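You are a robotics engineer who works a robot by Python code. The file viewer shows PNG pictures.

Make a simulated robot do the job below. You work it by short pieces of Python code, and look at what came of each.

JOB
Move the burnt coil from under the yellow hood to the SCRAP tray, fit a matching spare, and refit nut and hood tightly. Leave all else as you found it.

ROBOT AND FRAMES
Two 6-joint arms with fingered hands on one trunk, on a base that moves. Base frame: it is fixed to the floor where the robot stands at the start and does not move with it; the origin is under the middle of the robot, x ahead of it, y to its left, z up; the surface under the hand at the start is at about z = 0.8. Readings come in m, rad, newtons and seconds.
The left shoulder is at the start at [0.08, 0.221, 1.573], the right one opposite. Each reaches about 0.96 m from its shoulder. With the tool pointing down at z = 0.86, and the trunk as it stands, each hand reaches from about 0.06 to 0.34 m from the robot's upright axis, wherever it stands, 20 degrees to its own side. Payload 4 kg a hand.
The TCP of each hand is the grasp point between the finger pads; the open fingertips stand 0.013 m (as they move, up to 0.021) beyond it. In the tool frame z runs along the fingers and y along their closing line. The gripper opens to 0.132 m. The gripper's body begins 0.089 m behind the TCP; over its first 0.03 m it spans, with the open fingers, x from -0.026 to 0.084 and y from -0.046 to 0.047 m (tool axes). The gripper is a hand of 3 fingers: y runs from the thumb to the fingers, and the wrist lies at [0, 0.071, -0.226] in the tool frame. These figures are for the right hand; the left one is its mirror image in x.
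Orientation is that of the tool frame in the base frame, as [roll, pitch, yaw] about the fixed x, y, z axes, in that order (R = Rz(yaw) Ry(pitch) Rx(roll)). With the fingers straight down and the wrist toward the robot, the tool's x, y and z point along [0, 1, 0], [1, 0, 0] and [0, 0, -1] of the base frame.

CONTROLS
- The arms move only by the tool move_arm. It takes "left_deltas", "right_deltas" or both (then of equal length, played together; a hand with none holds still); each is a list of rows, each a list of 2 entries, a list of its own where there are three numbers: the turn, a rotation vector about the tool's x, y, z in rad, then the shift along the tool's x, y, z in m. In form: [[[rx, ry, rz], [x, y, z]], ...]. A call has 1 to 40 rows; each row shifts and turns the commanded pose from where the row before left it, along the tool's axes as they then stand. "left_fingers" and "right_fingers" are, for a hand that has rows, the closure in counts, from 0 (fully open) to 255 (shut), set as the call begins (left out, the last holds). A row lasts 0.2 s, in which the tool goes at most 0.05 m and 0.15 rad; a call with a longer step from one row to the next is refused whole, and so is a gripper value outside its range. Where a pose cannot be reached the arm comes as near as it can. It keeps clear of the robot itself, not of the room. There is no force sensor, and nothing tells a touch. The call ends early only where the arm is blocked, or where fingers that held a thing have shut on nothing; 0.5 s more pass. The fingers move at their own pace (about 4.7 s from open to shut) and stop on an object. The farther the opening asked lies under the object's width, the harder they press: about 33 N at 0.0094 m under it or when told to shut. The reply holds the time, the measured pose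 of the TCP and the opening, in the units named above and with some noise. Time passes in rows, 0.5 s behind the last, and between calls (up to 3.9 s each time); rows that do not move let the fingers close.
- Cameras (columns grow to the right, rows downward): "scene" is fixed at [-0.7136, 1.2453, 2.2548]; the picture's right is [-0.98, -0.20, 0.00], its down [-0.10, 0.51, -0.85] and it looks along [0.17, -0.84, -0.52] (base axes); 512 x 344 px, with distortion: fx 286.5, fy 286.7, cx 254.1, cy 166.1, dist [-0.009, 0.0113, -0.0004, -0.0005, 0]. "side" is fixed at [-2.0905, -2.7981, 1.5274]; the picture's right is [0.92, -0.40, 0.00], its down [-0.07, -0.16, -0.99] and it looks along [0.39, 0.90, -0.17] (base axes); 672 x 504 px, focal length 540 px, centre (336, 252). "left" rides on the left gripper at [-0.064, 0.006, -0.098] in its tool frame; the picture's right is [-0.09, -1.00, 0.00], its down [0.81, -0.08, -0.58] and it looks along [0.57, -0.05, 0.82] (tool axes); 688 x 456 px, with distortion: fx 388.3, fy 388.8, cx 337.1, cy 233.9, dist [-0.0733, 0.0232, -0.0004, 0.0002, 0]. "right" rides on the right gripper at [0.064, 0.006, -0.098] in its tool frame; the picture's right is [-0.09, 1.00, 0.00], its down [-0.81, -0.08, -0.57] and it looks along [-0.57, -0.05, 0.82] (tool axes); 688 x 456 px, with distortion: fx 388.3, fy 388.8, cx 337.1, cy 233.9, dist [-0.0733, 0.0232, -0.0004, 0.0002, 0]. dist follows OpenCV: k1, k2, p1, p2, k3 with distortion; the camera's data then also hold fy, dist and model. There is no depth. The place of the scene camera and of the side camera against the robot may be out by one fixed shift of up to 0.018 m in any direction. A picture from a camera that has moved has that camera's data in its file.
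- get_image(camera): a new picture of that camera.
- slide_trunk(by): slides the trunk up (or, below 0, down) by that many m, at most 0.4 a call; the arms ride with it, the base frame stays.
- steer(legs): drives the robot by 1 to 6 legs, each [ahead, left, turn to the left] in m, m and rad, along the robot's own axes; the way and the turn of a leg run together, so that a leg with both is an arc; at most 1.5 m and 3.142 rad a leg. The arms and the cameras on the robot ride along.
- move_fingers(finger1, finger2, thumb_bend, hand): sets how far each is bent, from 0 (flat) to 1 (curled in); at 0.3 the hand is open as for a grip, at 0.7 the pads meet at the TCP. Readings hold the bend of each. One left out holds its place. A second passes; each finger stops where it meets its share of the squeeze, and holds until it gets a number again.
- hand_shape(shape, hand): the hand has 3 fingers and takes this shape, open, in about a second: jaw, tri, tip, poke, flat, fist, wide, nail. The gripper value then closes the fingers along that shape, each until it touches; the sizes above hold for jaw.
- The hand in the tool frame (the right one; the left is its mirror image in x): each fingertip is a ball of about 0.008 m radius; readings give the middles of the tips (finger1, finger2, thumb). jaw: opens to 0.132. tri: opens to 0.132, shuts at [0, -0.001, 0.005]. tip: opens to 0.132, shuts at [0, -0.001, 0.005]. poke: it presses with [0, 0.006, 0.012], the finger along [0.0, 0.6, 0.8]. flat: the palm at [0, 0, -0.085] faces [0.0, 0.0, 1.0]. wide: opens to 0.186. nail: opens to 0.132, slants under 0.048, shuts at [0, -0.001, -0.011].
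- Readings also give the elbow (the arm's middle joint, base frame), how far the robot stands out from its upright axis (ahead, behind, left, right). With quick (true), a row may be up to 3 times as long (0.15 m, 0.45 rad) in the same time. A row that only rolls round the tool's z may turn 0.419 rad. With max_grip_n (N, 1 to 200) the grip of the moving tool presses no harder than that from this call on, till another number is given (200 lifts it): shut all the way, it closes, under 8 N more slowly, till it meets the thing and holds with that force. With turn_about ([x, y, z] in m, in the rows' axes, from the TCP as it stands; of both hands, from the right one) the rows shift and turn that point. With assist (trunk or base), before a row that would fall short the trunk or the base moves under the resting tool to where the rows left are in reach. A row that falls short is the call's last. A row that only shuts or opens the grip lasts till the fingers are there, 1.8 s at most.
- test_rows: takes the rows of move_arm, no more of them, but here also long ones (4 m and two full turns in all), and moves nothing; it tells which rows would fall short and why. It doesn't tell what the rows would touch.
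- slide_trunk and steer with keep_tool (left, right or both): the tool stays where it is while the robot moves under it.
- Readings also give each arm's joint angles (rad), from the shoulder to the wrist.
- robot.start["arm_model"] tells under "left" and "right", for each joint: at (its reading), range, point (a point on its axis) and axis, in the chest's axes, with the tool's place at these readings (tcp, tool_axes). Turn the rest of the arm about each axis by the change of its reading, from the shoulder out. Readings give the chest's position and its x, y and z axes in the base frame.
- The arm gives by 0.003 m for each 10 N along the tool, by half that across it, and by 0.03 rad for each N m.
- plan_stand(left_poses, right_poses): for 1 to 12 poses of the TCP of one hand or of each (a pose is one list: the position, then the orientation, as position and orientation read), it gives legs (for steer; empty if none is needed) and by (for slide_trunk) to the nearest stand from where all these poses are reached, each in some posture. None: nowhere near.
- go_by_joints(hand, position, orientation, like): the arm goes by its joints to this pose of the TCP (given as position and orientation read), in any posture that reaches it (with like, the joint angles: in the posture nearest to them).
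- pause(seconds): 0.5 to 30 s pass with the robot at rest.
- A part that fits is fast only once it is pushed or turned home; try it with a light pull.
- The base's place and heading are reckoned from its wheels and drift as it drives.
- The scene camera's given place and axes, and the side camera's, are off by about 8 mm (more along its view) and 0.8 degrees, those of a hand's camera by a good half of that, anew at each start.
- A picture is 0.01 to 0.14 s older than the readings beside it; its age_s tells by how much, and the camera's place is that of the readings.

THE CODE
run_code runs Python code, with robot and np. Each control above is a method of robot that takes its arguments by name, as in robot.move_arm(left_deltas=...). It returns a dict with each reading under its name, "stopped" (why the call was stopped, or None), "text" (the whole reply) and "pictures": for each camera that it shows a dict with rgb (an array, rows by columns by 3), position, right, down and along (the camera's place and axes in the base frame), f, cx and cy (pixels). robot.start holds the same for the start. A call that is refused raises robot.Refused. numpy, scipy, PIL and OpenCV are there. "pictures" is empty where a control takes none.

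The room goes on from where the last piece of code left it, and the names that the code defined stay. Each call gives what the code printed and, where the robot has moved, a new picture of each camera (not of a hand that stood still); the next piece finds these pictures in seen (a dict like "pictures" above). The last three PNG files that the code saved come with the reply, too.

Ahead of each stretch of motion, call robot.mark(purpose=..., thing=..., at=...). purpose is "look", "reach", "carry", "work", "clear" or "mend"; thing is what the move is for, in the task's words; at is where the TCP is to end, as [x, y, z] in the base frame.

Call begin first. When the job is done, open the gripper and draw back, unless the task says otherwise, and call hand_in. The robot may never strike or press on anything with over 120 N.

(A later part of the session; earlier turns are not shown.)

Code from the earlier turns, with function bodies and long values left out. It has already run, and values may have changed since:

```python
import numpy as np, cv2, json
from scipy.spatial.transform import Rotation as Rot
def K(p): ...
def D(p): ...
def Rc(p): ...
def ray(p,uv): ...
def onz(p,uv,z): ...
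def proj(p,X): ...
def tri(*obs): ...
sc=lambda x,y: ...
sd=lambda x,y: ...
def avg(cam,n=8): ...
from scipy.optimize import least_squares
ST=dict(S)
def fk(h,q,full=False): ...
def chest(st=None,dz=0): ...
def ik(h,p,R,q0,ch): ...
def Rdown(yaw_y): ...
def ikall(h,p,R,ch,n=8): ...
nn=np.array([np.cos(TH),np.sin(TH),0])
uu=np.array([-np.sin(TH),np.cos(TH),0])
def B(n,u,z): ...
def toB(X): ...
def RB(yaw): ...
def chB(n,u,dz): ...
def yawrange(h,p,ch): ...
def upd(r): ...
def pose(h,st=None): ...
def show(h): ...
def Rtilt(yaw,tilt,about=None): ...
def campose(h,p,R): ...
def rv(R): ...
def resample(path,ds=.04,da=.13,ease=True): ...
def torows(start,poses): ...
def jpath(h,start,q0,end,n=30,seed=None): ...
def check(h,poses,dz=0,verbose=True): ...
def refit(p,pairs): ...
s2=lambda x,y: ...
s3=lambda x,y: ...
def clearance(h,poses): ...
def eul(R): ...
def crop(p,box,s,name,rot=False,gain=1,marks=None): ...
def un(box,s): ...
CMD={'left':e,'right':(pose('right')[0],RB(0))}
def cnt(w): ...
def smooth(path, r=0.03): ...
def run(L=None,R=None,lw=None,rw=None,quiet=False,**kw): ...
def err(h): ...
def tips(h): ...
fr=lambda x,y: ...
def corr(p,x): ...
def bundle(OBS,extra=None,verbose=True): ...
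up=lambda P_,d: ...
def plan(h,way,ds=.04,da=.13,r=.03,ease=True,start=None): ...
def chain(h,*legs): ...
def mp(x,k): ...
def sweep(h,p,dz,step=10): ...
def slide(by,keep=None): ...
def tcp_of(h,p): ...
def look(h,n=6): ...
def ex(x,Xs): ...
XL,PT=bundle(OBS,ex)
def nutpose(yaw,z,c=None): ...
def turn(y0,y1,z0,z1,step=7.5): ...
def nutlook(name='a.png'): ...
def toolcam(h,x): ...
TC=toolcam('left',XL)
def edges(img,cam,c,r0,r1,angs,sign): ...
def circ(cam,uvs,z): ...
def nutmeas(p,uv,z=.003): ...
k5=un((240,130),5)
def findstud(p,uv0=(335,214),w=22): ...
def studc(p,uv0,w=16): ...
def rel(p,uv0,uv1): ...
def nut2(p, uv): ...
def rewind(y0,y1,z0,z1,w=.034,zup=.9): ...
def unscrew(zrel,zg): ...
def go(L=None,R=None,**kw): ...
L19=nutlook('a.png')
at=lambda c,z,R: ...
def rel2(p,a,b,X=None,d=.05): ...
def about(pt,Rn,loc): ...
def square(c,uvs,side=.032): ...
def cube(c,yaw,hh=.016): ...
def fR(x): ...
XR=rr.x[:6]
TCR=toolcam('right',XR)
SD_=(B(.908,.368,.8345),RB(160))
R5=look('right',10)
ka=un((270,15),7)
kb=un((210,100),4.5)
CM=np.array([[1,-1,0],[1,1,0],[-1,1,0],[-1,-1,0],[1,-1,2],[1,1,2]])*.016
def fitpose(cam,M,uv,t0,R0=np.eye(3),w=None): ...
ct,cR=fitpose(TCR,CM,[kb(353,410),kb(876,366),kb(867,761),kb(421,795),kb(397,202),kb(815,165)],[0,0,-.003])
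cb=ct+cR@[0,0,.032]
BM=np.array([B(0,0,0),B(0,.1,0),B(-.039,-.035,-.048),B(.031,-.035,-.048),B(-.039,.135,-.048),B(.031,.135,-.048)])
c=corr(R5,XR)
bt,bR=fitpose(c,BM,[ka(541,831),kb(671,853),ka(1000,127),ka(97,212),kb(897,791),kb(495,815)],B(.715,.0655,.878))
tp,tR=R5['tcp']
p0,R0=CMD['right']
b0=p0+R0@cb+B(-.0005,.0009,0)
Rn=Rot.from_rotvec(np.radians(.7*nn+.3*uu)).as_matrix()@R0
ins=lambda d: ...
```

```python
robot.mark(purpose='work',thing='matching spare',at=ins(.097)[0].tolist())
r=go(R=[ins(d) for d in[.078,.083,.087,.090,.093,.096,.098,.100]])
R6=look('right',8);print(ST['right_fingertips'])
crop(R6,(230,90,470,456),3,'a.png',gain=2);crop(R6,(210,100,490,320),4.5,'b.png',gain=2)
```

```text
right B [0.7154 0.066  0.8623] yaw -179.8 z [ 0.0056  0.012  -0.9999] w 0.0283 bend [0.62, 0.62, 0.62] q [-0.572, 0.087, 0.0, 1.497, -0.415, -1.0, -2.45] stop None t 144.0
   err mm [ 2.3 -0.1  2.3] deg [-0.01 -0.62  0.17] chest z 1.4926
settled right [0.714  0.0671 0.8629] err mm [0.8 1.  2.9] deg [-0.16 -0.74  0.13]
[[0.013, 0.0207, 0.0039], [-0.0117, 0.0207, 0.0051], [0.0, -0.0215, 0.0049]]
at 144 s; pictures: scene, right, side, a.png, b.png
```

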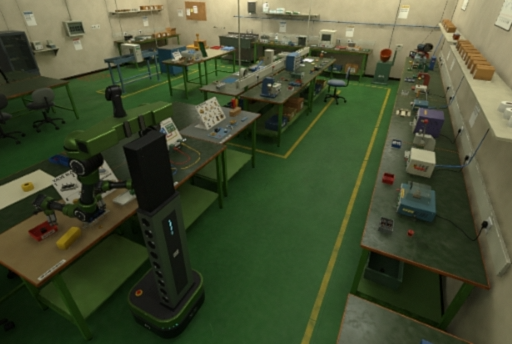

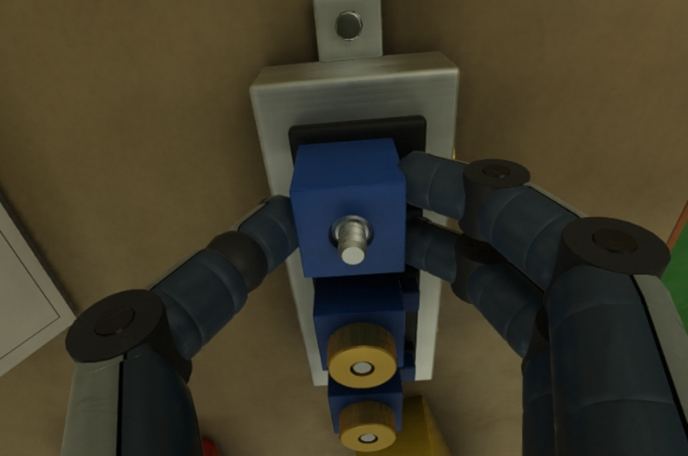

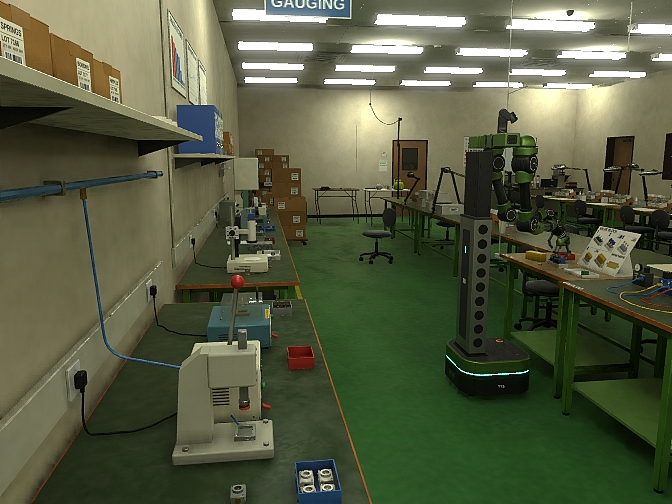

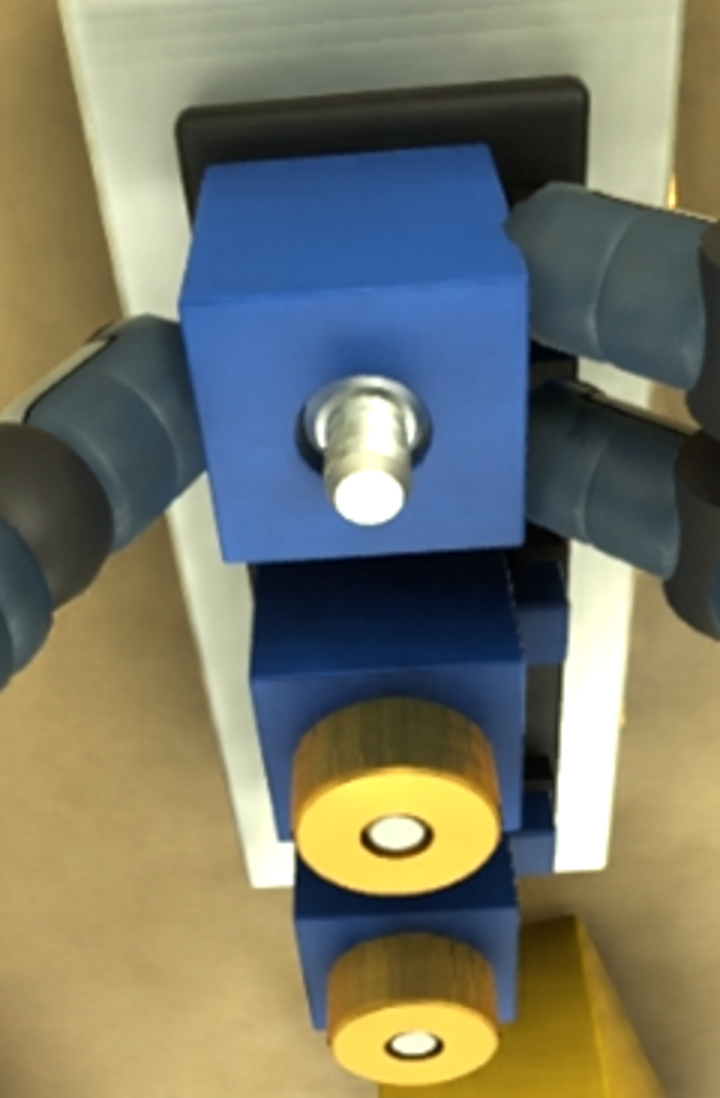

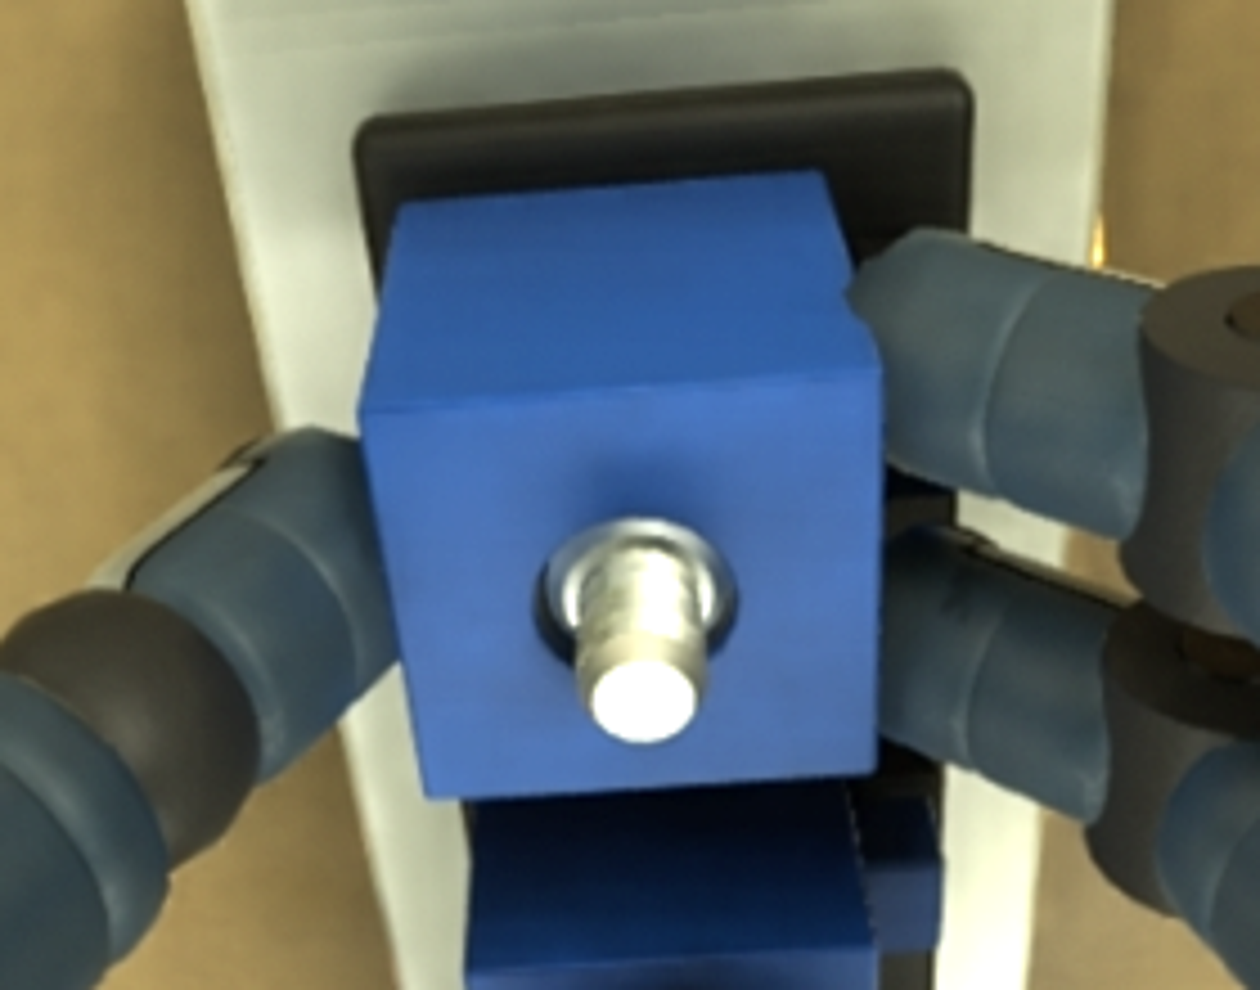

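```python
robot.mark(purpose='clear',thing='matching spare',at=B(.715,.066,.923).tolist())
r=run(R=[ins(.098),ins(.097),ins(.097)],rw=.05)
slide(.06)
Rp=RB(160);Rp=Rot.from_rotvec(-Rp[:,1]*np.radians(25)).as_matrix()@Rp;print(toB(Rp[:,2]))
PARK=(B(.645,-.135,.905),Rp)
psR=plan('right',[(B(.69,-.02,.935),RB(172)),PARK],ds=.035);check('right',psR,verbose=False)
c=corr(L19,XL);im=L19['rgb'].astype(float)
def nutpos(p,uv,z=.004,angs=range(0,360,10)):
    im=p['rgb'].astype(float);c=onz(TC,uv,z)
    h=circ(TC,edges(im[...,0],TC,c,.0025,.0065,range(0,360,10),1),z)
    o=circ(TC,edges(im[...,0],TC,np.r_[h[:2],z],.010,.0145,angs,-1),z)
    s=.0118/o[2];X=TC['position']+(np.r_[h[:2],z]-TC['position'])*s;print('hole',h*1e3,'outer',o*1e3,'nut top in tool',X);return X
X=nutpos(L19,k5(468,420));NB=L19['tcp'][0]+L19['tcp'][1]@X;print(toB(NB))
TL=Rot.from_rotvec([-.025,0,0]).as_matrix()
psL=plan('left',[(B(.66,.19,.93),RB(135)),nutpose(130,.885,NB),nutpose(130,.838,NB)],ds=.03,r=.025);check('left',psL,verbose=False)
robot.mark(purpose='reach',thing='nut',at=nutpose(130,.8145,NB)[0].tolist())
r=go(L=[CMD['left']]*2+psL,R=psR,rw=.125,lw=.035)
L22=look('left');X=nutpos(L22,proj(corr(L22,XL),NB)[0],z=.026);print(toB(L22['tcp'][0]+L22['tcp'][1]@X))
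```

```text
right B [0.7152 0.0678 0.8613] yaw -179.8 z [ 0.0006  0.009  -1.    ] w 0.05 bend [0.55, 0.55, 0.55] q [-0.572, 0.087, 0.0, 1.496, -0.415, -1.0, -2.45] stop None t 145.2
   err mm [ 2.1  1.7 -1.7] deg [-0.18 -0.33  0.18] chest z 1.492
trunk 1.492 1.5508 None
   err mm [-0.3  1.9 -2.3] deg [-0.06  0.22  0.57] chest z 1.5508
   err mm [ 0.4 -0.3 -0.7] deg [-0.18 -0.27  0.18] chest z 1.5508
[ 0.1445  0.3971 -0.9063]
hole [0.2969 2.2128 4.1567] outer [ 0.3     2.19   11.5388] nut top in tool [0.0017 0.0021 0.0062]
[0.6128 0.1611 0.8094]
left B [0.617  0.1607 0.8358] yaw 130.4 z [-0.0238  0.0186 -0.9995] w 0.035 bend [0.6, 0.59, 0.59] q [-0.248, -0.197, 0.0, 1.546, 0.503, -0.84, 2.288] stop None t 149.6
   err mm [ 2.9  1.1 -2.2] deg [-0.02  0.43  0.44] chest z 1.5512
right B [ 0.6471 -0.1359  0.9007] yaw 160.1 z [ 0.1489  0.3962 -0.906 ] w 0.1254 bend [0.32, 0.32, 0.32] q [0.159, -0.314, 0.0, 1.766, 0.321, -0.686, -2.965] stop None t 149.6
   err mm [ 2.1 -0.9 -4.3] deg [-0.08 -0.33  0.14] chest z 1.5512
settled left [0.6163 0.1598 0.837 ] err mm [ 2.2  0.2 -1. ] deg [-0.01  0.08  0.56]
hole [2.4175 1.2553 4.2719] outer [ 2.5623  1.0081 11.7515] nut top in tool [0.0027 0.0012 0.0265]
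[0.613  0.1595 0.8106]
at 150 s; pictures: scene, right, left, side
```

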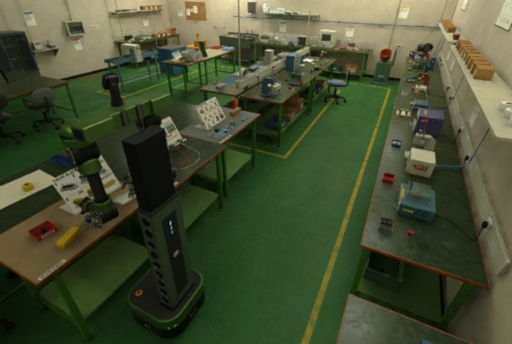

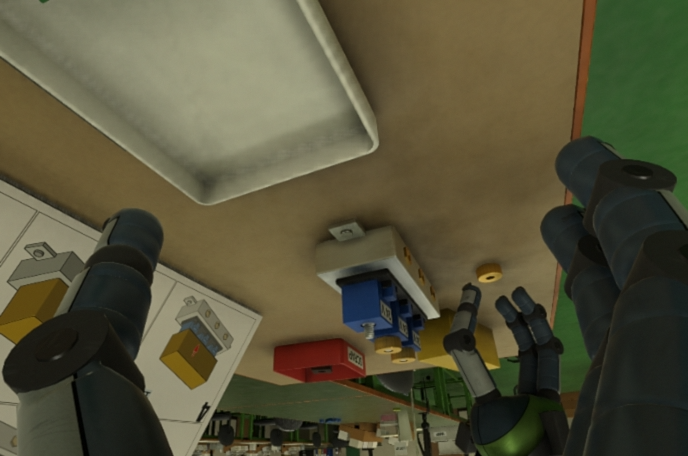

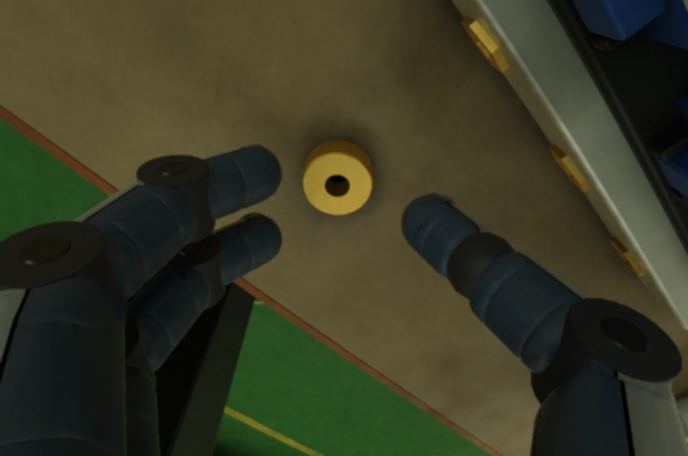

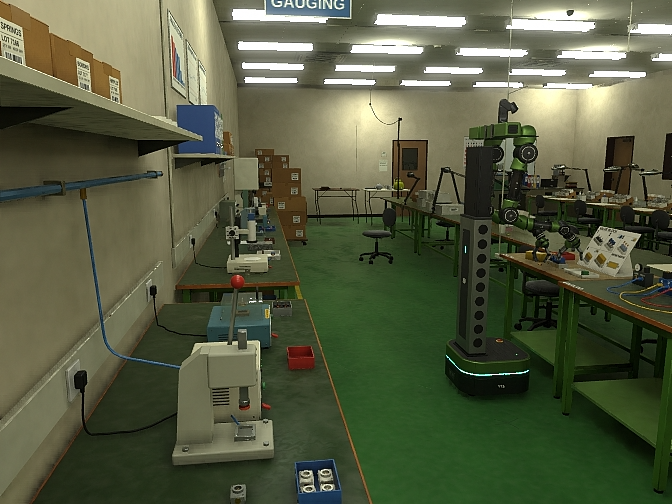

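```python
NB2=NB+RB(130)@np.array([.0008,0,0])
r=go(L=plan('left',[nutpose(130,.8158,NB2)],ds=.008))
p=look('left');nutpos(p,(334,215),z=.003)
r=run(L=[CMD['left']]*6,lw=0,max_grip_n=8)
L23=nutlook('a.png');q_=look('right');crop(q_,(440,240,560,330),9,'b.png',gain=2,rot=True)
```

```text
left B [0.6146 0.1601 0.8155] yaw 130.4 z [-0.0203  0.0176 -0.9996] w 0.035 bend [0.6, 0.59, 0.59] q [-0.251, -0.18, 0.0, 1.463, 0.536, -0.778, 2.244] stop None t 150.8
   err mm [ 1.1  1.1 -0.3] deg [-0.08  0.23  0.44] chest z 1.5522
settled left [0.6153 0.1593 0.8154] err mm [ 1.9  0.2 -0.4] deg [-0.06  0.05  0.7 ]
hole [0.0626 1.4377 4.1321] outer [ 0.006   1.3952 11.5196] nut top in tool [0.0015 0.0013 0.0053]
left B [0.6154 0.1598 0.8149] yaw 130.6 z [-0.0203  0.0176 -0.9996] w 0.0161 bend [0.65, 0.66, 0.65] q [-0.251, -0.178, 0.0, 1.457, 0.538, -0.778, 2.243] stop None t 153.1
   err mm [ 2.   0.7 -0.9] deg [-0.08  0.23  0.62] chest z 1.5521
settled left [0.616  0.1591 0.8146] err mm [ 2.6  0.1 -1.2] deg [-0.09  0.06  0.67]
[[-0.0125, 0.016, 0.0053], [0.012, 0.0147, 0.0045], [0.0, -0.0156, 0.0022]]
[[0.615  0.1795 0.8097]
 [0.5973 0.1625 0.8105]
 [0.6262 0.1474 0.812 ]]
settled right [ 0.6465 -0.1353  0.9015] err mm [ 1.5 -0.3 -3.5] deg [-0.23 -0.54  0.06]
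at 153 s; pictures: scene, left, side, a.png, b.png
```

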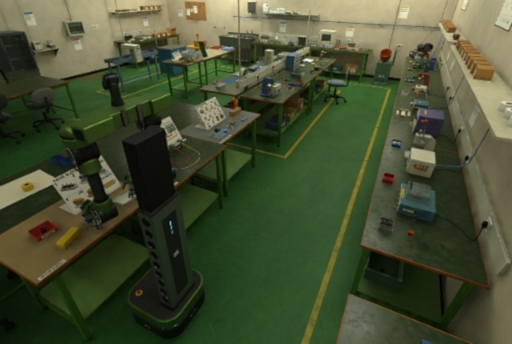

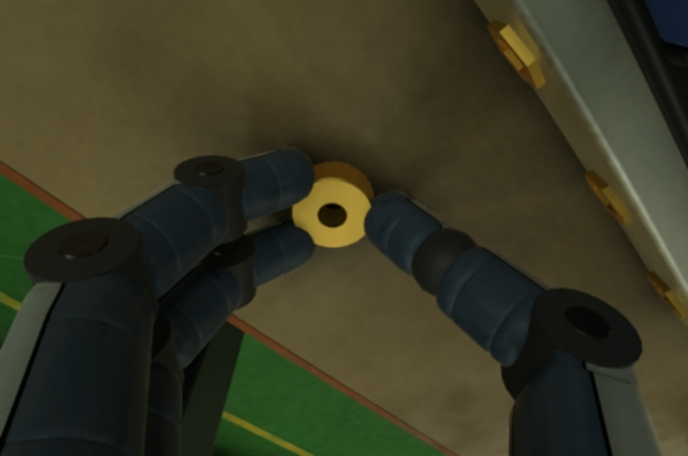

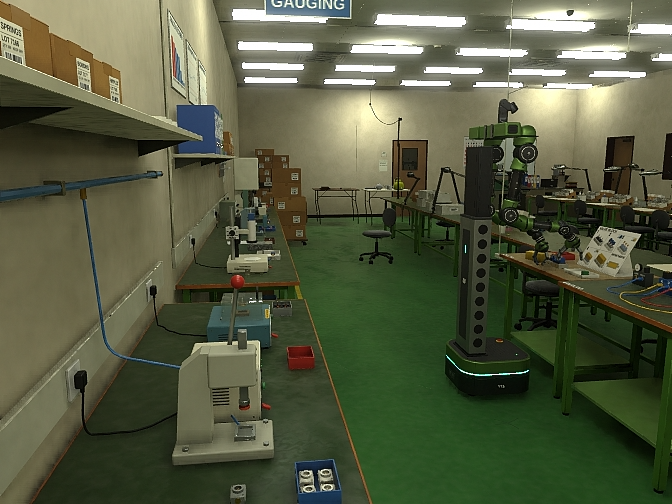

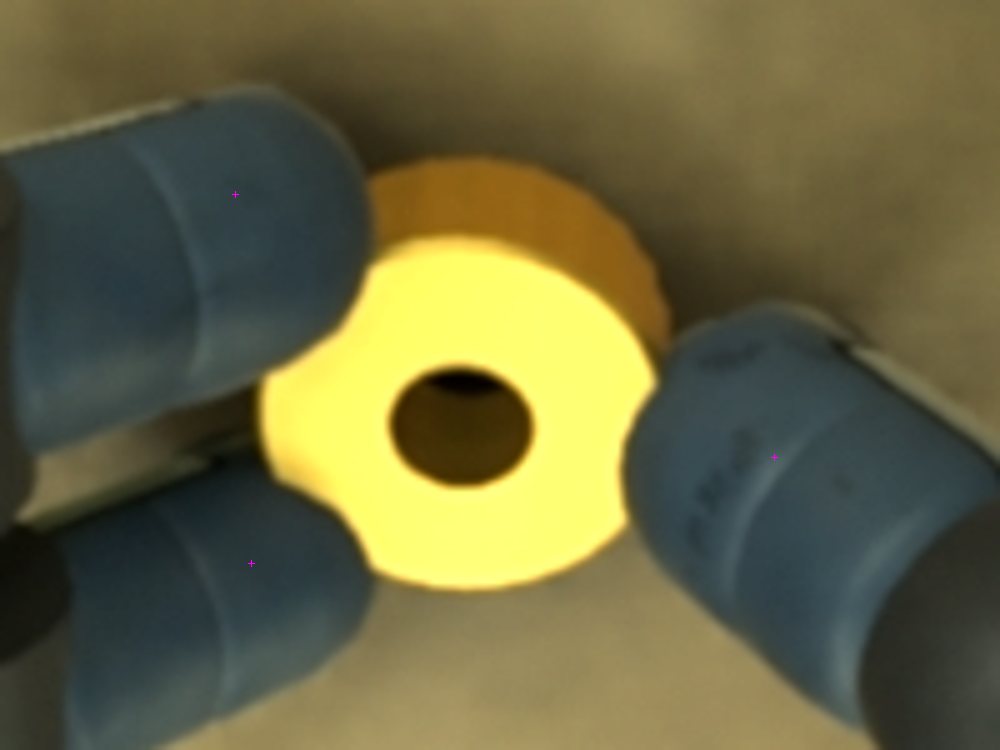

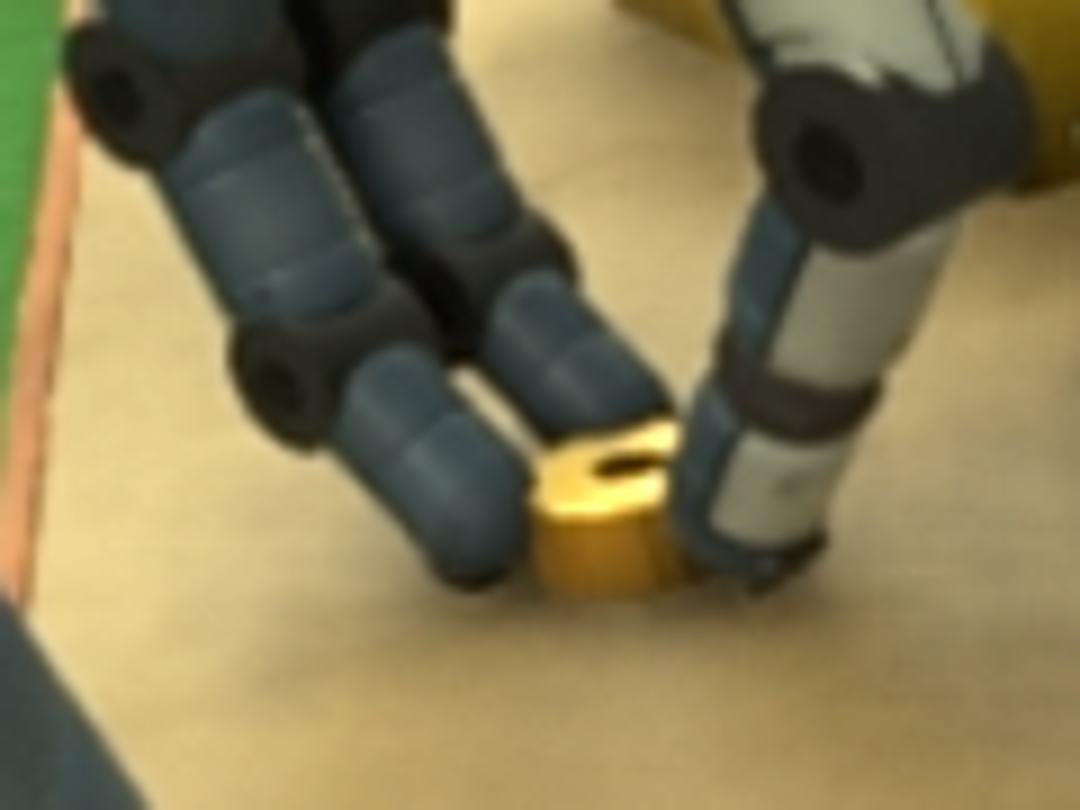

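```python
robot.mark(purpose='carry',thing='nut',at=nutpose(135,.888)[0].tolist())
r=go(L=[nutpose(130,z,NB2) for z in[.819,.825,.833]],quiet=True)
print(ST['left_grip_width'])
if ST['left_grip_width']>.013:
    r=go(L=plan('left',[nutpose(131,.925,NB2),nutpose(135,.93)],ds=.025,r=.035))
    L24=look('left',8);crop(L24,(170,0,420,260),4,'a.png',gain=1.6)
    q_=look('right');crop(q_,(310,270,450,420),7,'b.png',gain=2,rot=True)
```

```text
0.0159
left B [0.7195 0.0649 0.9261] yaw 135.4 z [-0.0211  0.0208 -0.9996] w 0.0159 bend [0.65, 0.66, 0.65] q [-0.424, 0.089, 0.0, 1.513, 0.26, -0.977, 2.714] stop None t 157.3
   err mm [ 3.2  0.9 -3.9] deg [0.19 0.19 0.37] chest z 1.5511
settled left [0.7203 0.066  0.9241] err mm [ 4.1  2.  -5.9] deg [ 0.23 -0.07  0.45]
settled right [ 0.6466 -0.1353  0.9016] err mm [ 1.6 -0.3 -3.4] deg [-0.22 -0.52  0.06]
at 157 s; pictures: scene, left, side, a.png, b.png
```

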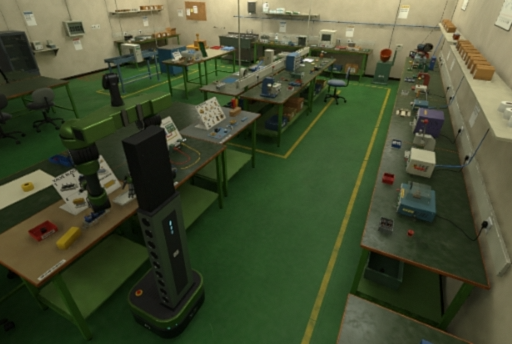

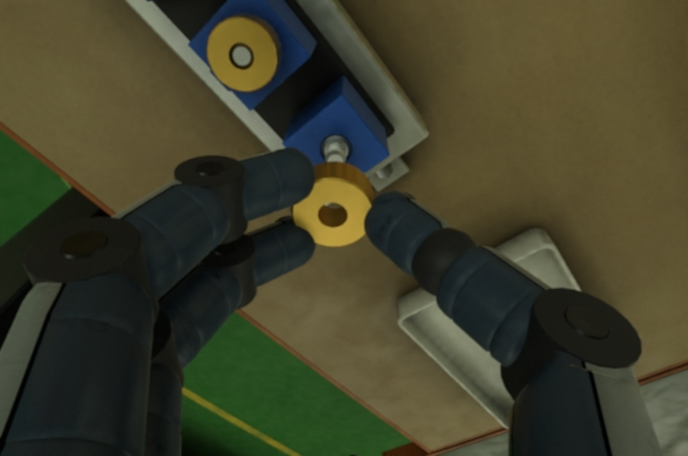

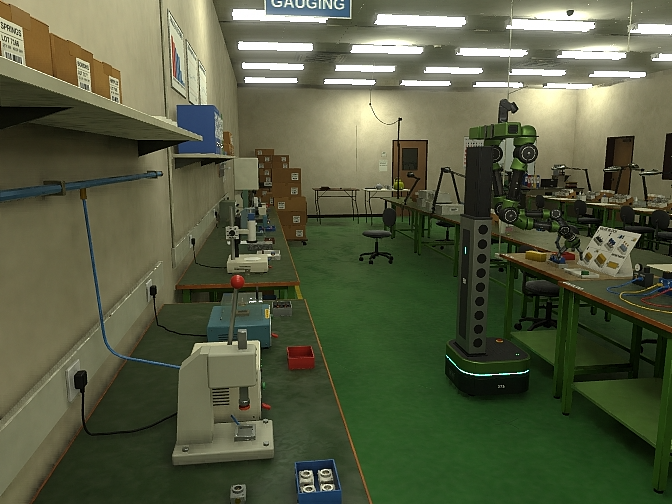

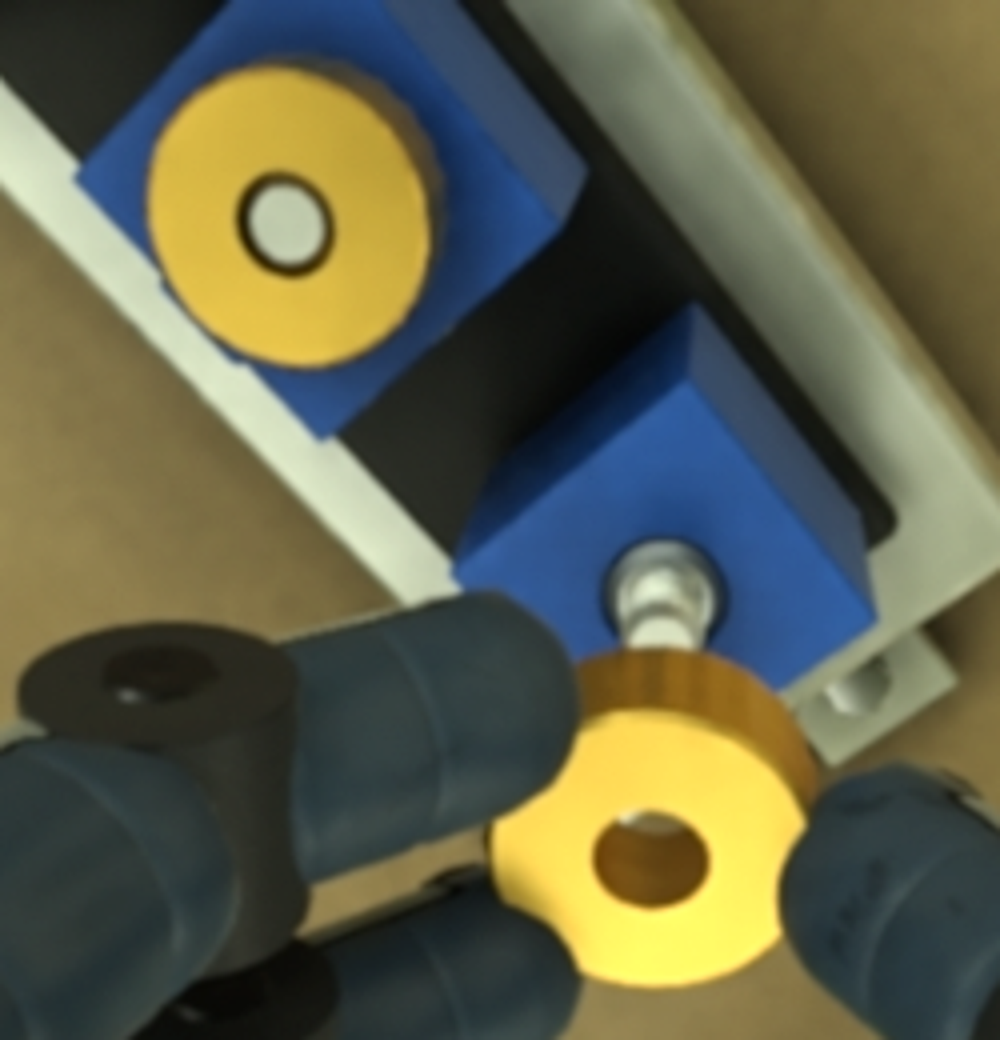

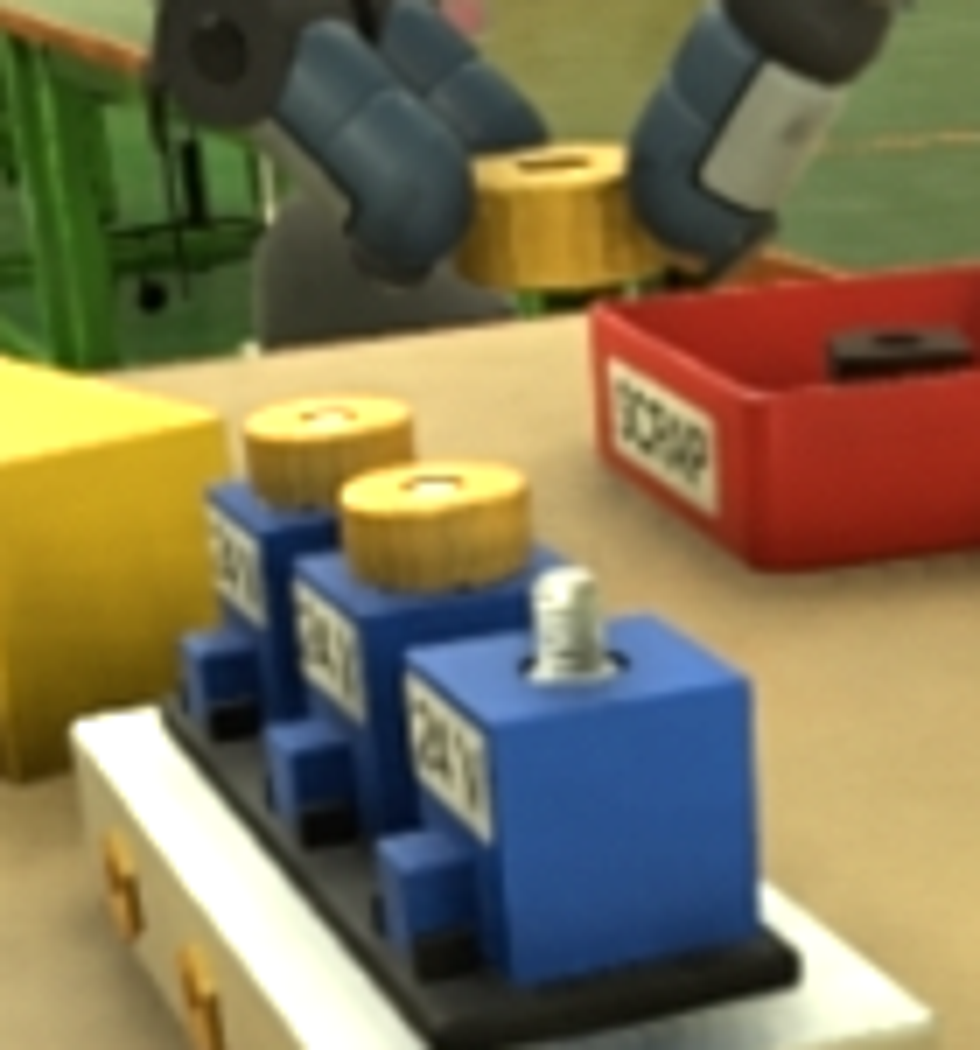

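```python
k=un((170,0),4);h_=.016;zt=-.0118
BM2=np.array([B(0,.05,0),B(-h_,.05+h_,zt),B(-h_,.05-h_,zt),B(h_,.05-h_,zt),B(-h_,h_,zt),B(h_,h_,zt),B(h_,-h_,zt),B(0,0,zt)])
c=corr(L24,XL)
bt,bR=fitpose(c,BM2,[k(286,222),k(73,177),k(323,442),k(563,225),k(450,577),k(692,372),k(878,622),k(665,597)],B(.715,.0655,.878),w=200)
tp,tR=L24['tcp'];print(toB(bt))
AN=list(range(-35,25,5))+list(range(175,240,5))
X=nutpos(L24,k(652,858),z=.0035,angs=AN);nutpos(L23,k5(462,427),z=.0035,angs=AN)
NT=np.array([.0005,.0023,.0035]);dd=bt-(tp+tR@NT);print('stud top - nut top',toB(dd))
kk=lambda x,y:un((310,270),7)(979-x,1049-y)
cq=corr(q_,XR)
for a,b in[(k(652,858),kk(553,163)),(k(663,647),kk(565,573)),(k(286,222),kk(435,486))]:
    X,e_=tri((c,a),(cq,b));print(toB(X),e_)
```

```text
t [ 0.7079 -0.1243  0.8762] rot deg [-0.04  0.02 -0.14] res [ 0.1  0.3 -0.1  0.1  0.   0.1  0.1 -0.5 -0.3 -0.4 -1.   1.2  1.  -0.7  0.3 -0.1]
[0.7157 0.0657 0.8762]
hole [0.3033 2.4446 4.1913] outer [ 0.2916  2.3984 11.3721] nut top in tool [0.0026 0.0023 0.0071]
hole [0.4349 2.5797 4.1802] outer [ 0.4679  2.5581 11.5456] nut top in tool [0.0018 0.0025 0.0056]
stud top - nut top [-0.0025 -0.0017 -0.0445]
[0.7188 0.0698 0.9246] [array([-4.6,  1.8]), array([-1.8, -0.4])]
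[0.7157 0.067  0.88  ] [array([-2.9,  1. ]), array([-1.4, -0.2])]
[0.7159 0.1161 0.88  ] [array([-3.5,  1.5]), array([-1.4, -0.3])]
at 157 s; pictures: none, as the robot has not moved
```

```python
CMD['left']=(nutpose(135,.9266)[0]+B(.0027,.002,0),Rot.from_rotvec(np.radians(B(.2,.05,.4))).as_matrix()@CMD['left'][1])
r=go(L=[nutpose(135,z) for z in[.922,.914,.906,.901,.898]])
L25=look('left',8);crop(L25,(150,0,450,280),3.5,'a.png',gain=1.6)
q_=look('right');crop(q_,(330,300,420,390),10,'b.png',gain=2,rot=True)
```

```text
left B [0.7156 0.0637 0.8997] yaw 134.9 z [-0.0174  0.0146 -0.9997] w 0.0159 bend [0.65, 0.66, 0.65] q [-0.428, 0.087, 0.0, 1.436, 0.284, -0.897, 2.681] stop None t 158.7
   err mm [-0.6 -0.3  1.7] deg [-0.18 -0.02 -0.14] chest z 1.5511
settled left [0.7157 0.0629 0.9001] err mm [-0.6 -1.1  2.1] deg [-0.23 -0.14  0.11]
settled right [ 0.6465 -0.1354  0.9017] err mm [ 1.5 -0.4 -3.3] deg [-0.22 -0.53  0.07]
at 159 s; pictures: scene, left, side, a.png, b.png
```

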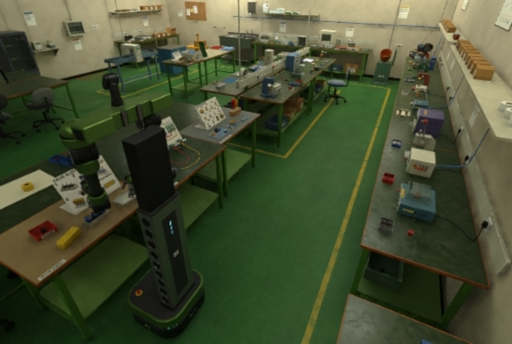

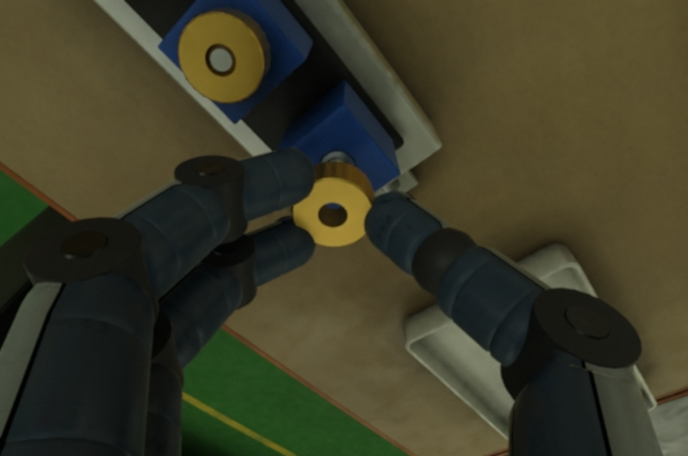

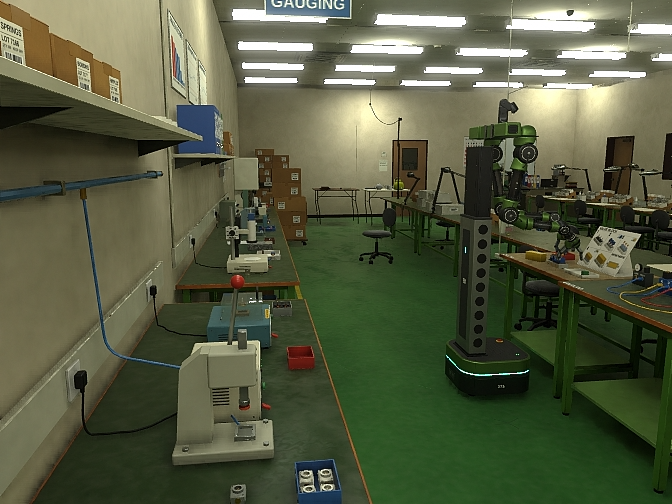

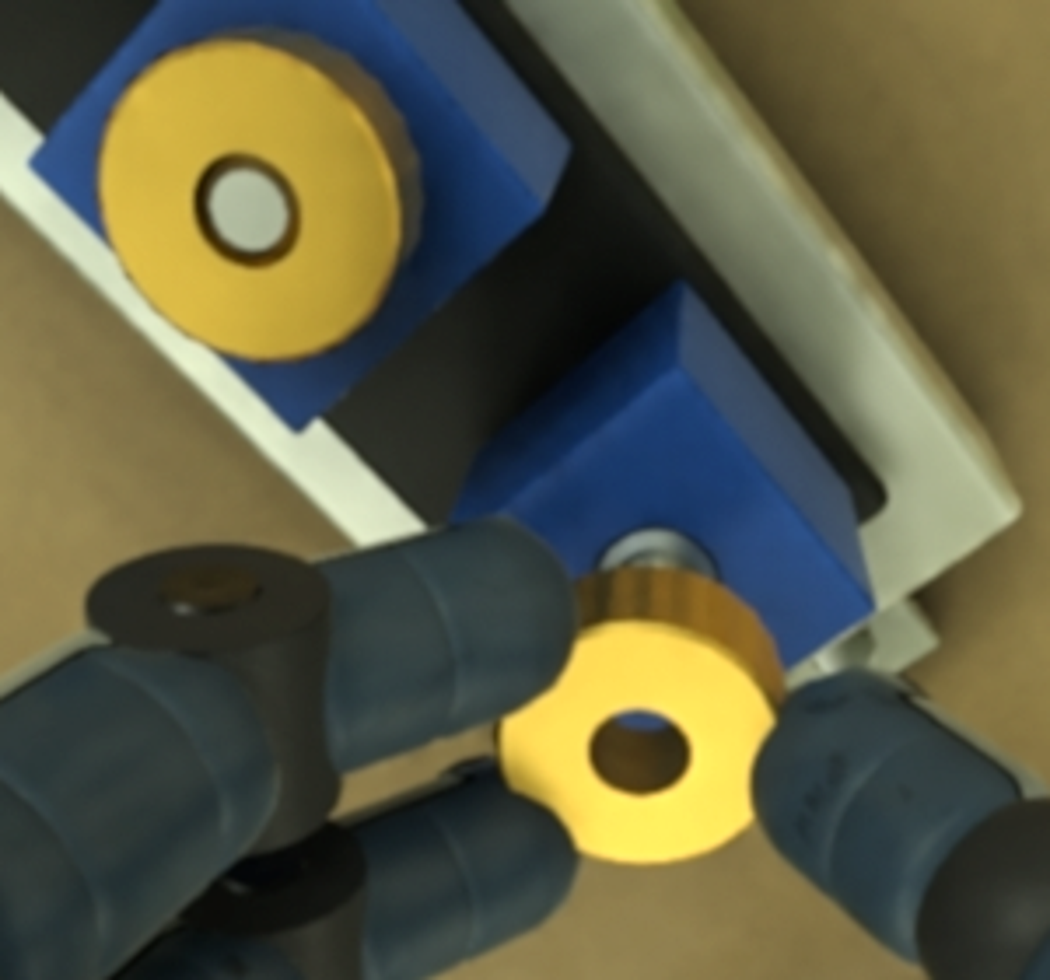

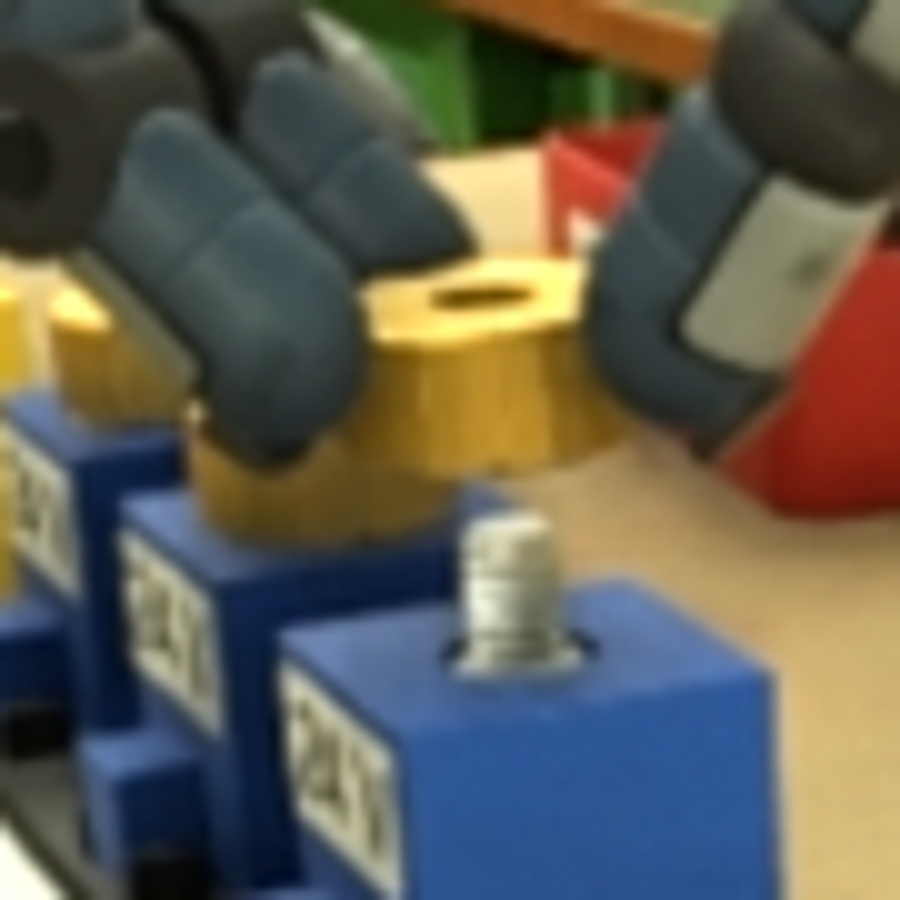

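```python
k=un((150,0),3.5);c=corr(L25,XL)
bt,bR=fitpose(c,BM2[[0,1,2,3,5,6]],[k(248,209),k(26,163),k(300,434),k(540,220),k(678,368),k(875,608)],B(.715,.0655,.878),w=200)
tp,tR=L25['tcp'];print(toB(bt));dd=bt-(tp+tR@NT);print('stud top - nut top',toB(dd))
kk=lambda x,y:un((330,300),10)(899-x,899-y);cq=corr(q_,XR)
A,e1=tri((c,k(640,752)),(cq,kk(484,297)));Bq,e2=tri((c,proj(c,bt)[0]),(cq,kk(508,519)));print(toB(Bq-A),e1,e2)
```

```text
t [ 0.706  -0.1251  0.8779] rot deg [-0.01  0.01 -0.21] res [-0.2  1.4  0.7  0.7 -0.5  0.7  1.  -3.2 -0.9 -0.2 -0.2  0.7]
[0.7141 0.0644 0.8779]
stud top - nut top [ 0.0005  0.0002 -0.0187]
[ 0.0006  0.0001 -0.0178] [array([-2.2,  0.8]), array([-0.9, -0.1])] [array([-1.7,  0.6]), array([-0.7, -0.1])]
at 159 s; pictures: none, as the robot has not moved
```

```python
CMD['left']=(CMD['left'][0]-B(.0005,.0001,0),CMD['left'][1])
r=go(L=[nutpose(135,z) for z in[.895,.8925,.8905,.8885,.8865,.885,.8838]])
def sideview(name='b.png'):
    q_=avg('right',6);crop(q_,(330,300,420,390),10,name,gain=2,rot=True);return q_
L26=nutlook('a.png');Q1=sideview()
```

```text
left B [0.7155 0.0636 0.886 ] yaw 134.9 z [-0.0181  0.0139 -0.9997] w 0.0159 bend [0.66, 0.66, 0.65] q [-0.426, 0.098, 0.0, 1.382, 0.298, -0.855, 2.66] stop None t 160.3
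   err mm [-0.8 -0.4  2.2] deg [-0.22  0.02 -0.14] chest z 1.5521
settled left [0.7174 0.0638 0.8855] err mm [ 1.2 -0.2  1.7] deg [-0.27 -0.21 -0.02]
[[-0.0125, 0.016, 0.0053], [0.0119, 0.014, 0.0046], [0.0002, -0.0162, 0.0049]]
[[0.7149 0.084  0.8805]
 [0.699  0.0654 0.8811]
 [0.7286 0.0523 0.8802]]
at 160 s; pictures: scene, left, side, a.png, b.png
```

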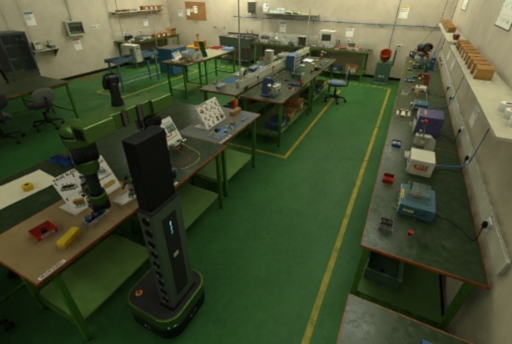

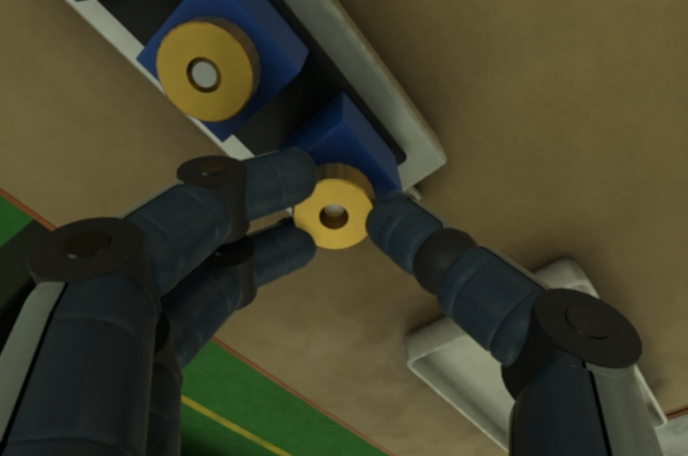

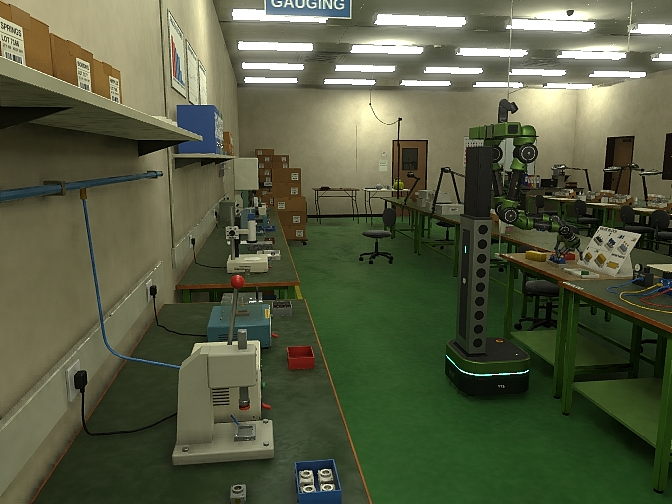

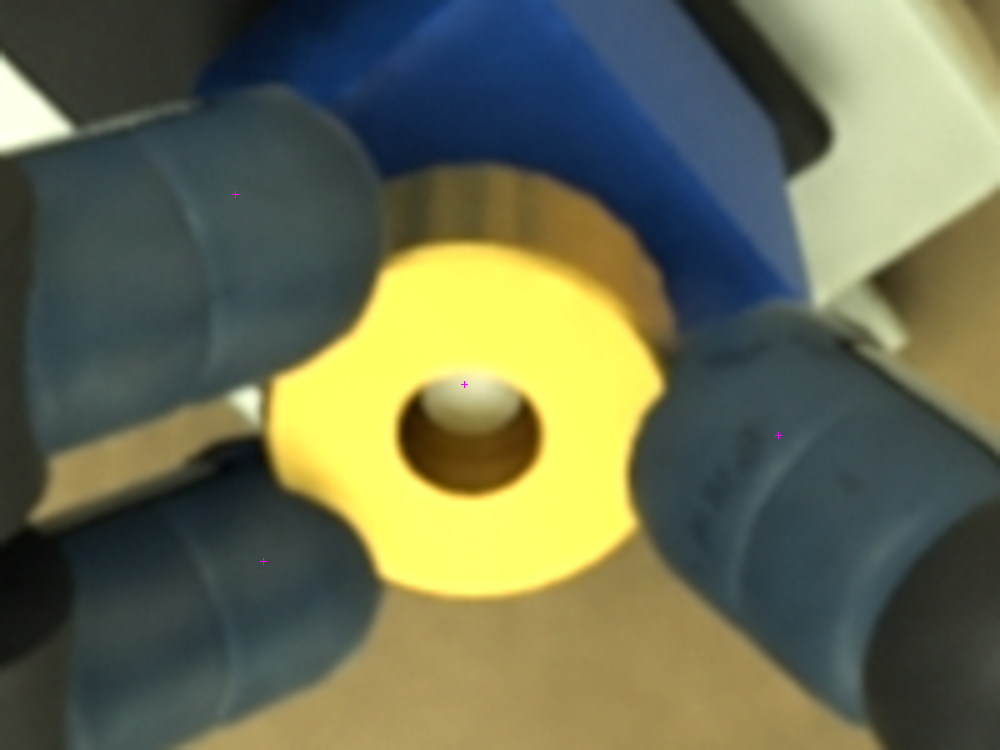

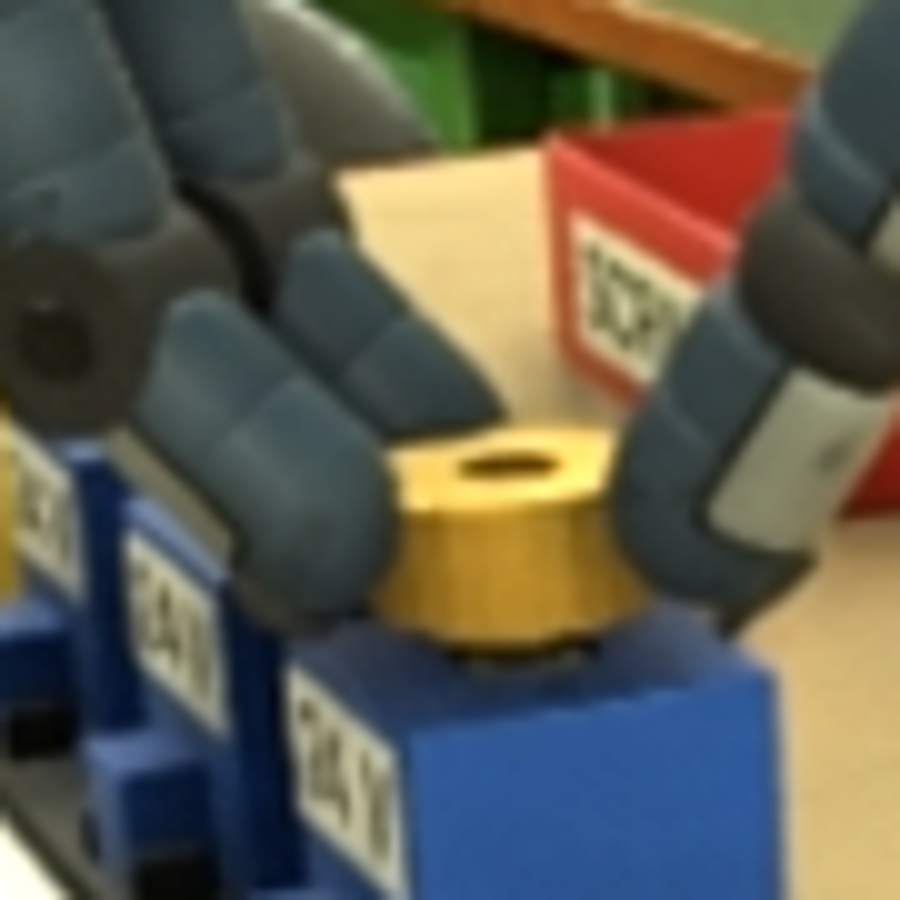

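```python
robot.mark(purpose='work',thing='nut',at=nutpose(-195,.882)[0].tolist())
r=go(L=turn(135,-195,.8832,.8822,step=9))
L27=nutlook('a.png');Q2=sideview();rel(L27,(333,208),(297,22))
```

```text
left B [0.7164 0.0637 0.8862] yaw 164.8 z [-0.021   0.0088 -0.9997] w 0.0152 bend [0.66, 0.67, 0.65] q [-0.51, 0.094, 0.0, 1.382, -0.215, -0.827, -2.803] stop None t 168.4
   err mm [-0.4 -1.2  4. ] deg [ 0.13 -0.18 -0.24] chest z 1.552
settled left [0.7177 0.0642 0.8852] err mm [ 1.  -0.7  3. ] deg [ 0.21 -0.22 -0.01]
[[-0.0119, 0.015, 0.0052], [0.0119, 0.014, 0.0046], [0.0002, -0.0162, 0.0049]]
[[0.7062 0.0796 0.8804]
 [0.701  0.0563 0.8809]
 [0.7332 0.0598 0.8799]]
stud abs [0.7163 0.0649 0.8788] tcp above stud 0.0065 stud in tool [-0.0003  0.0014  0.0065]
at 168 s; pictures: scene, left, side, a.png, b.png
```

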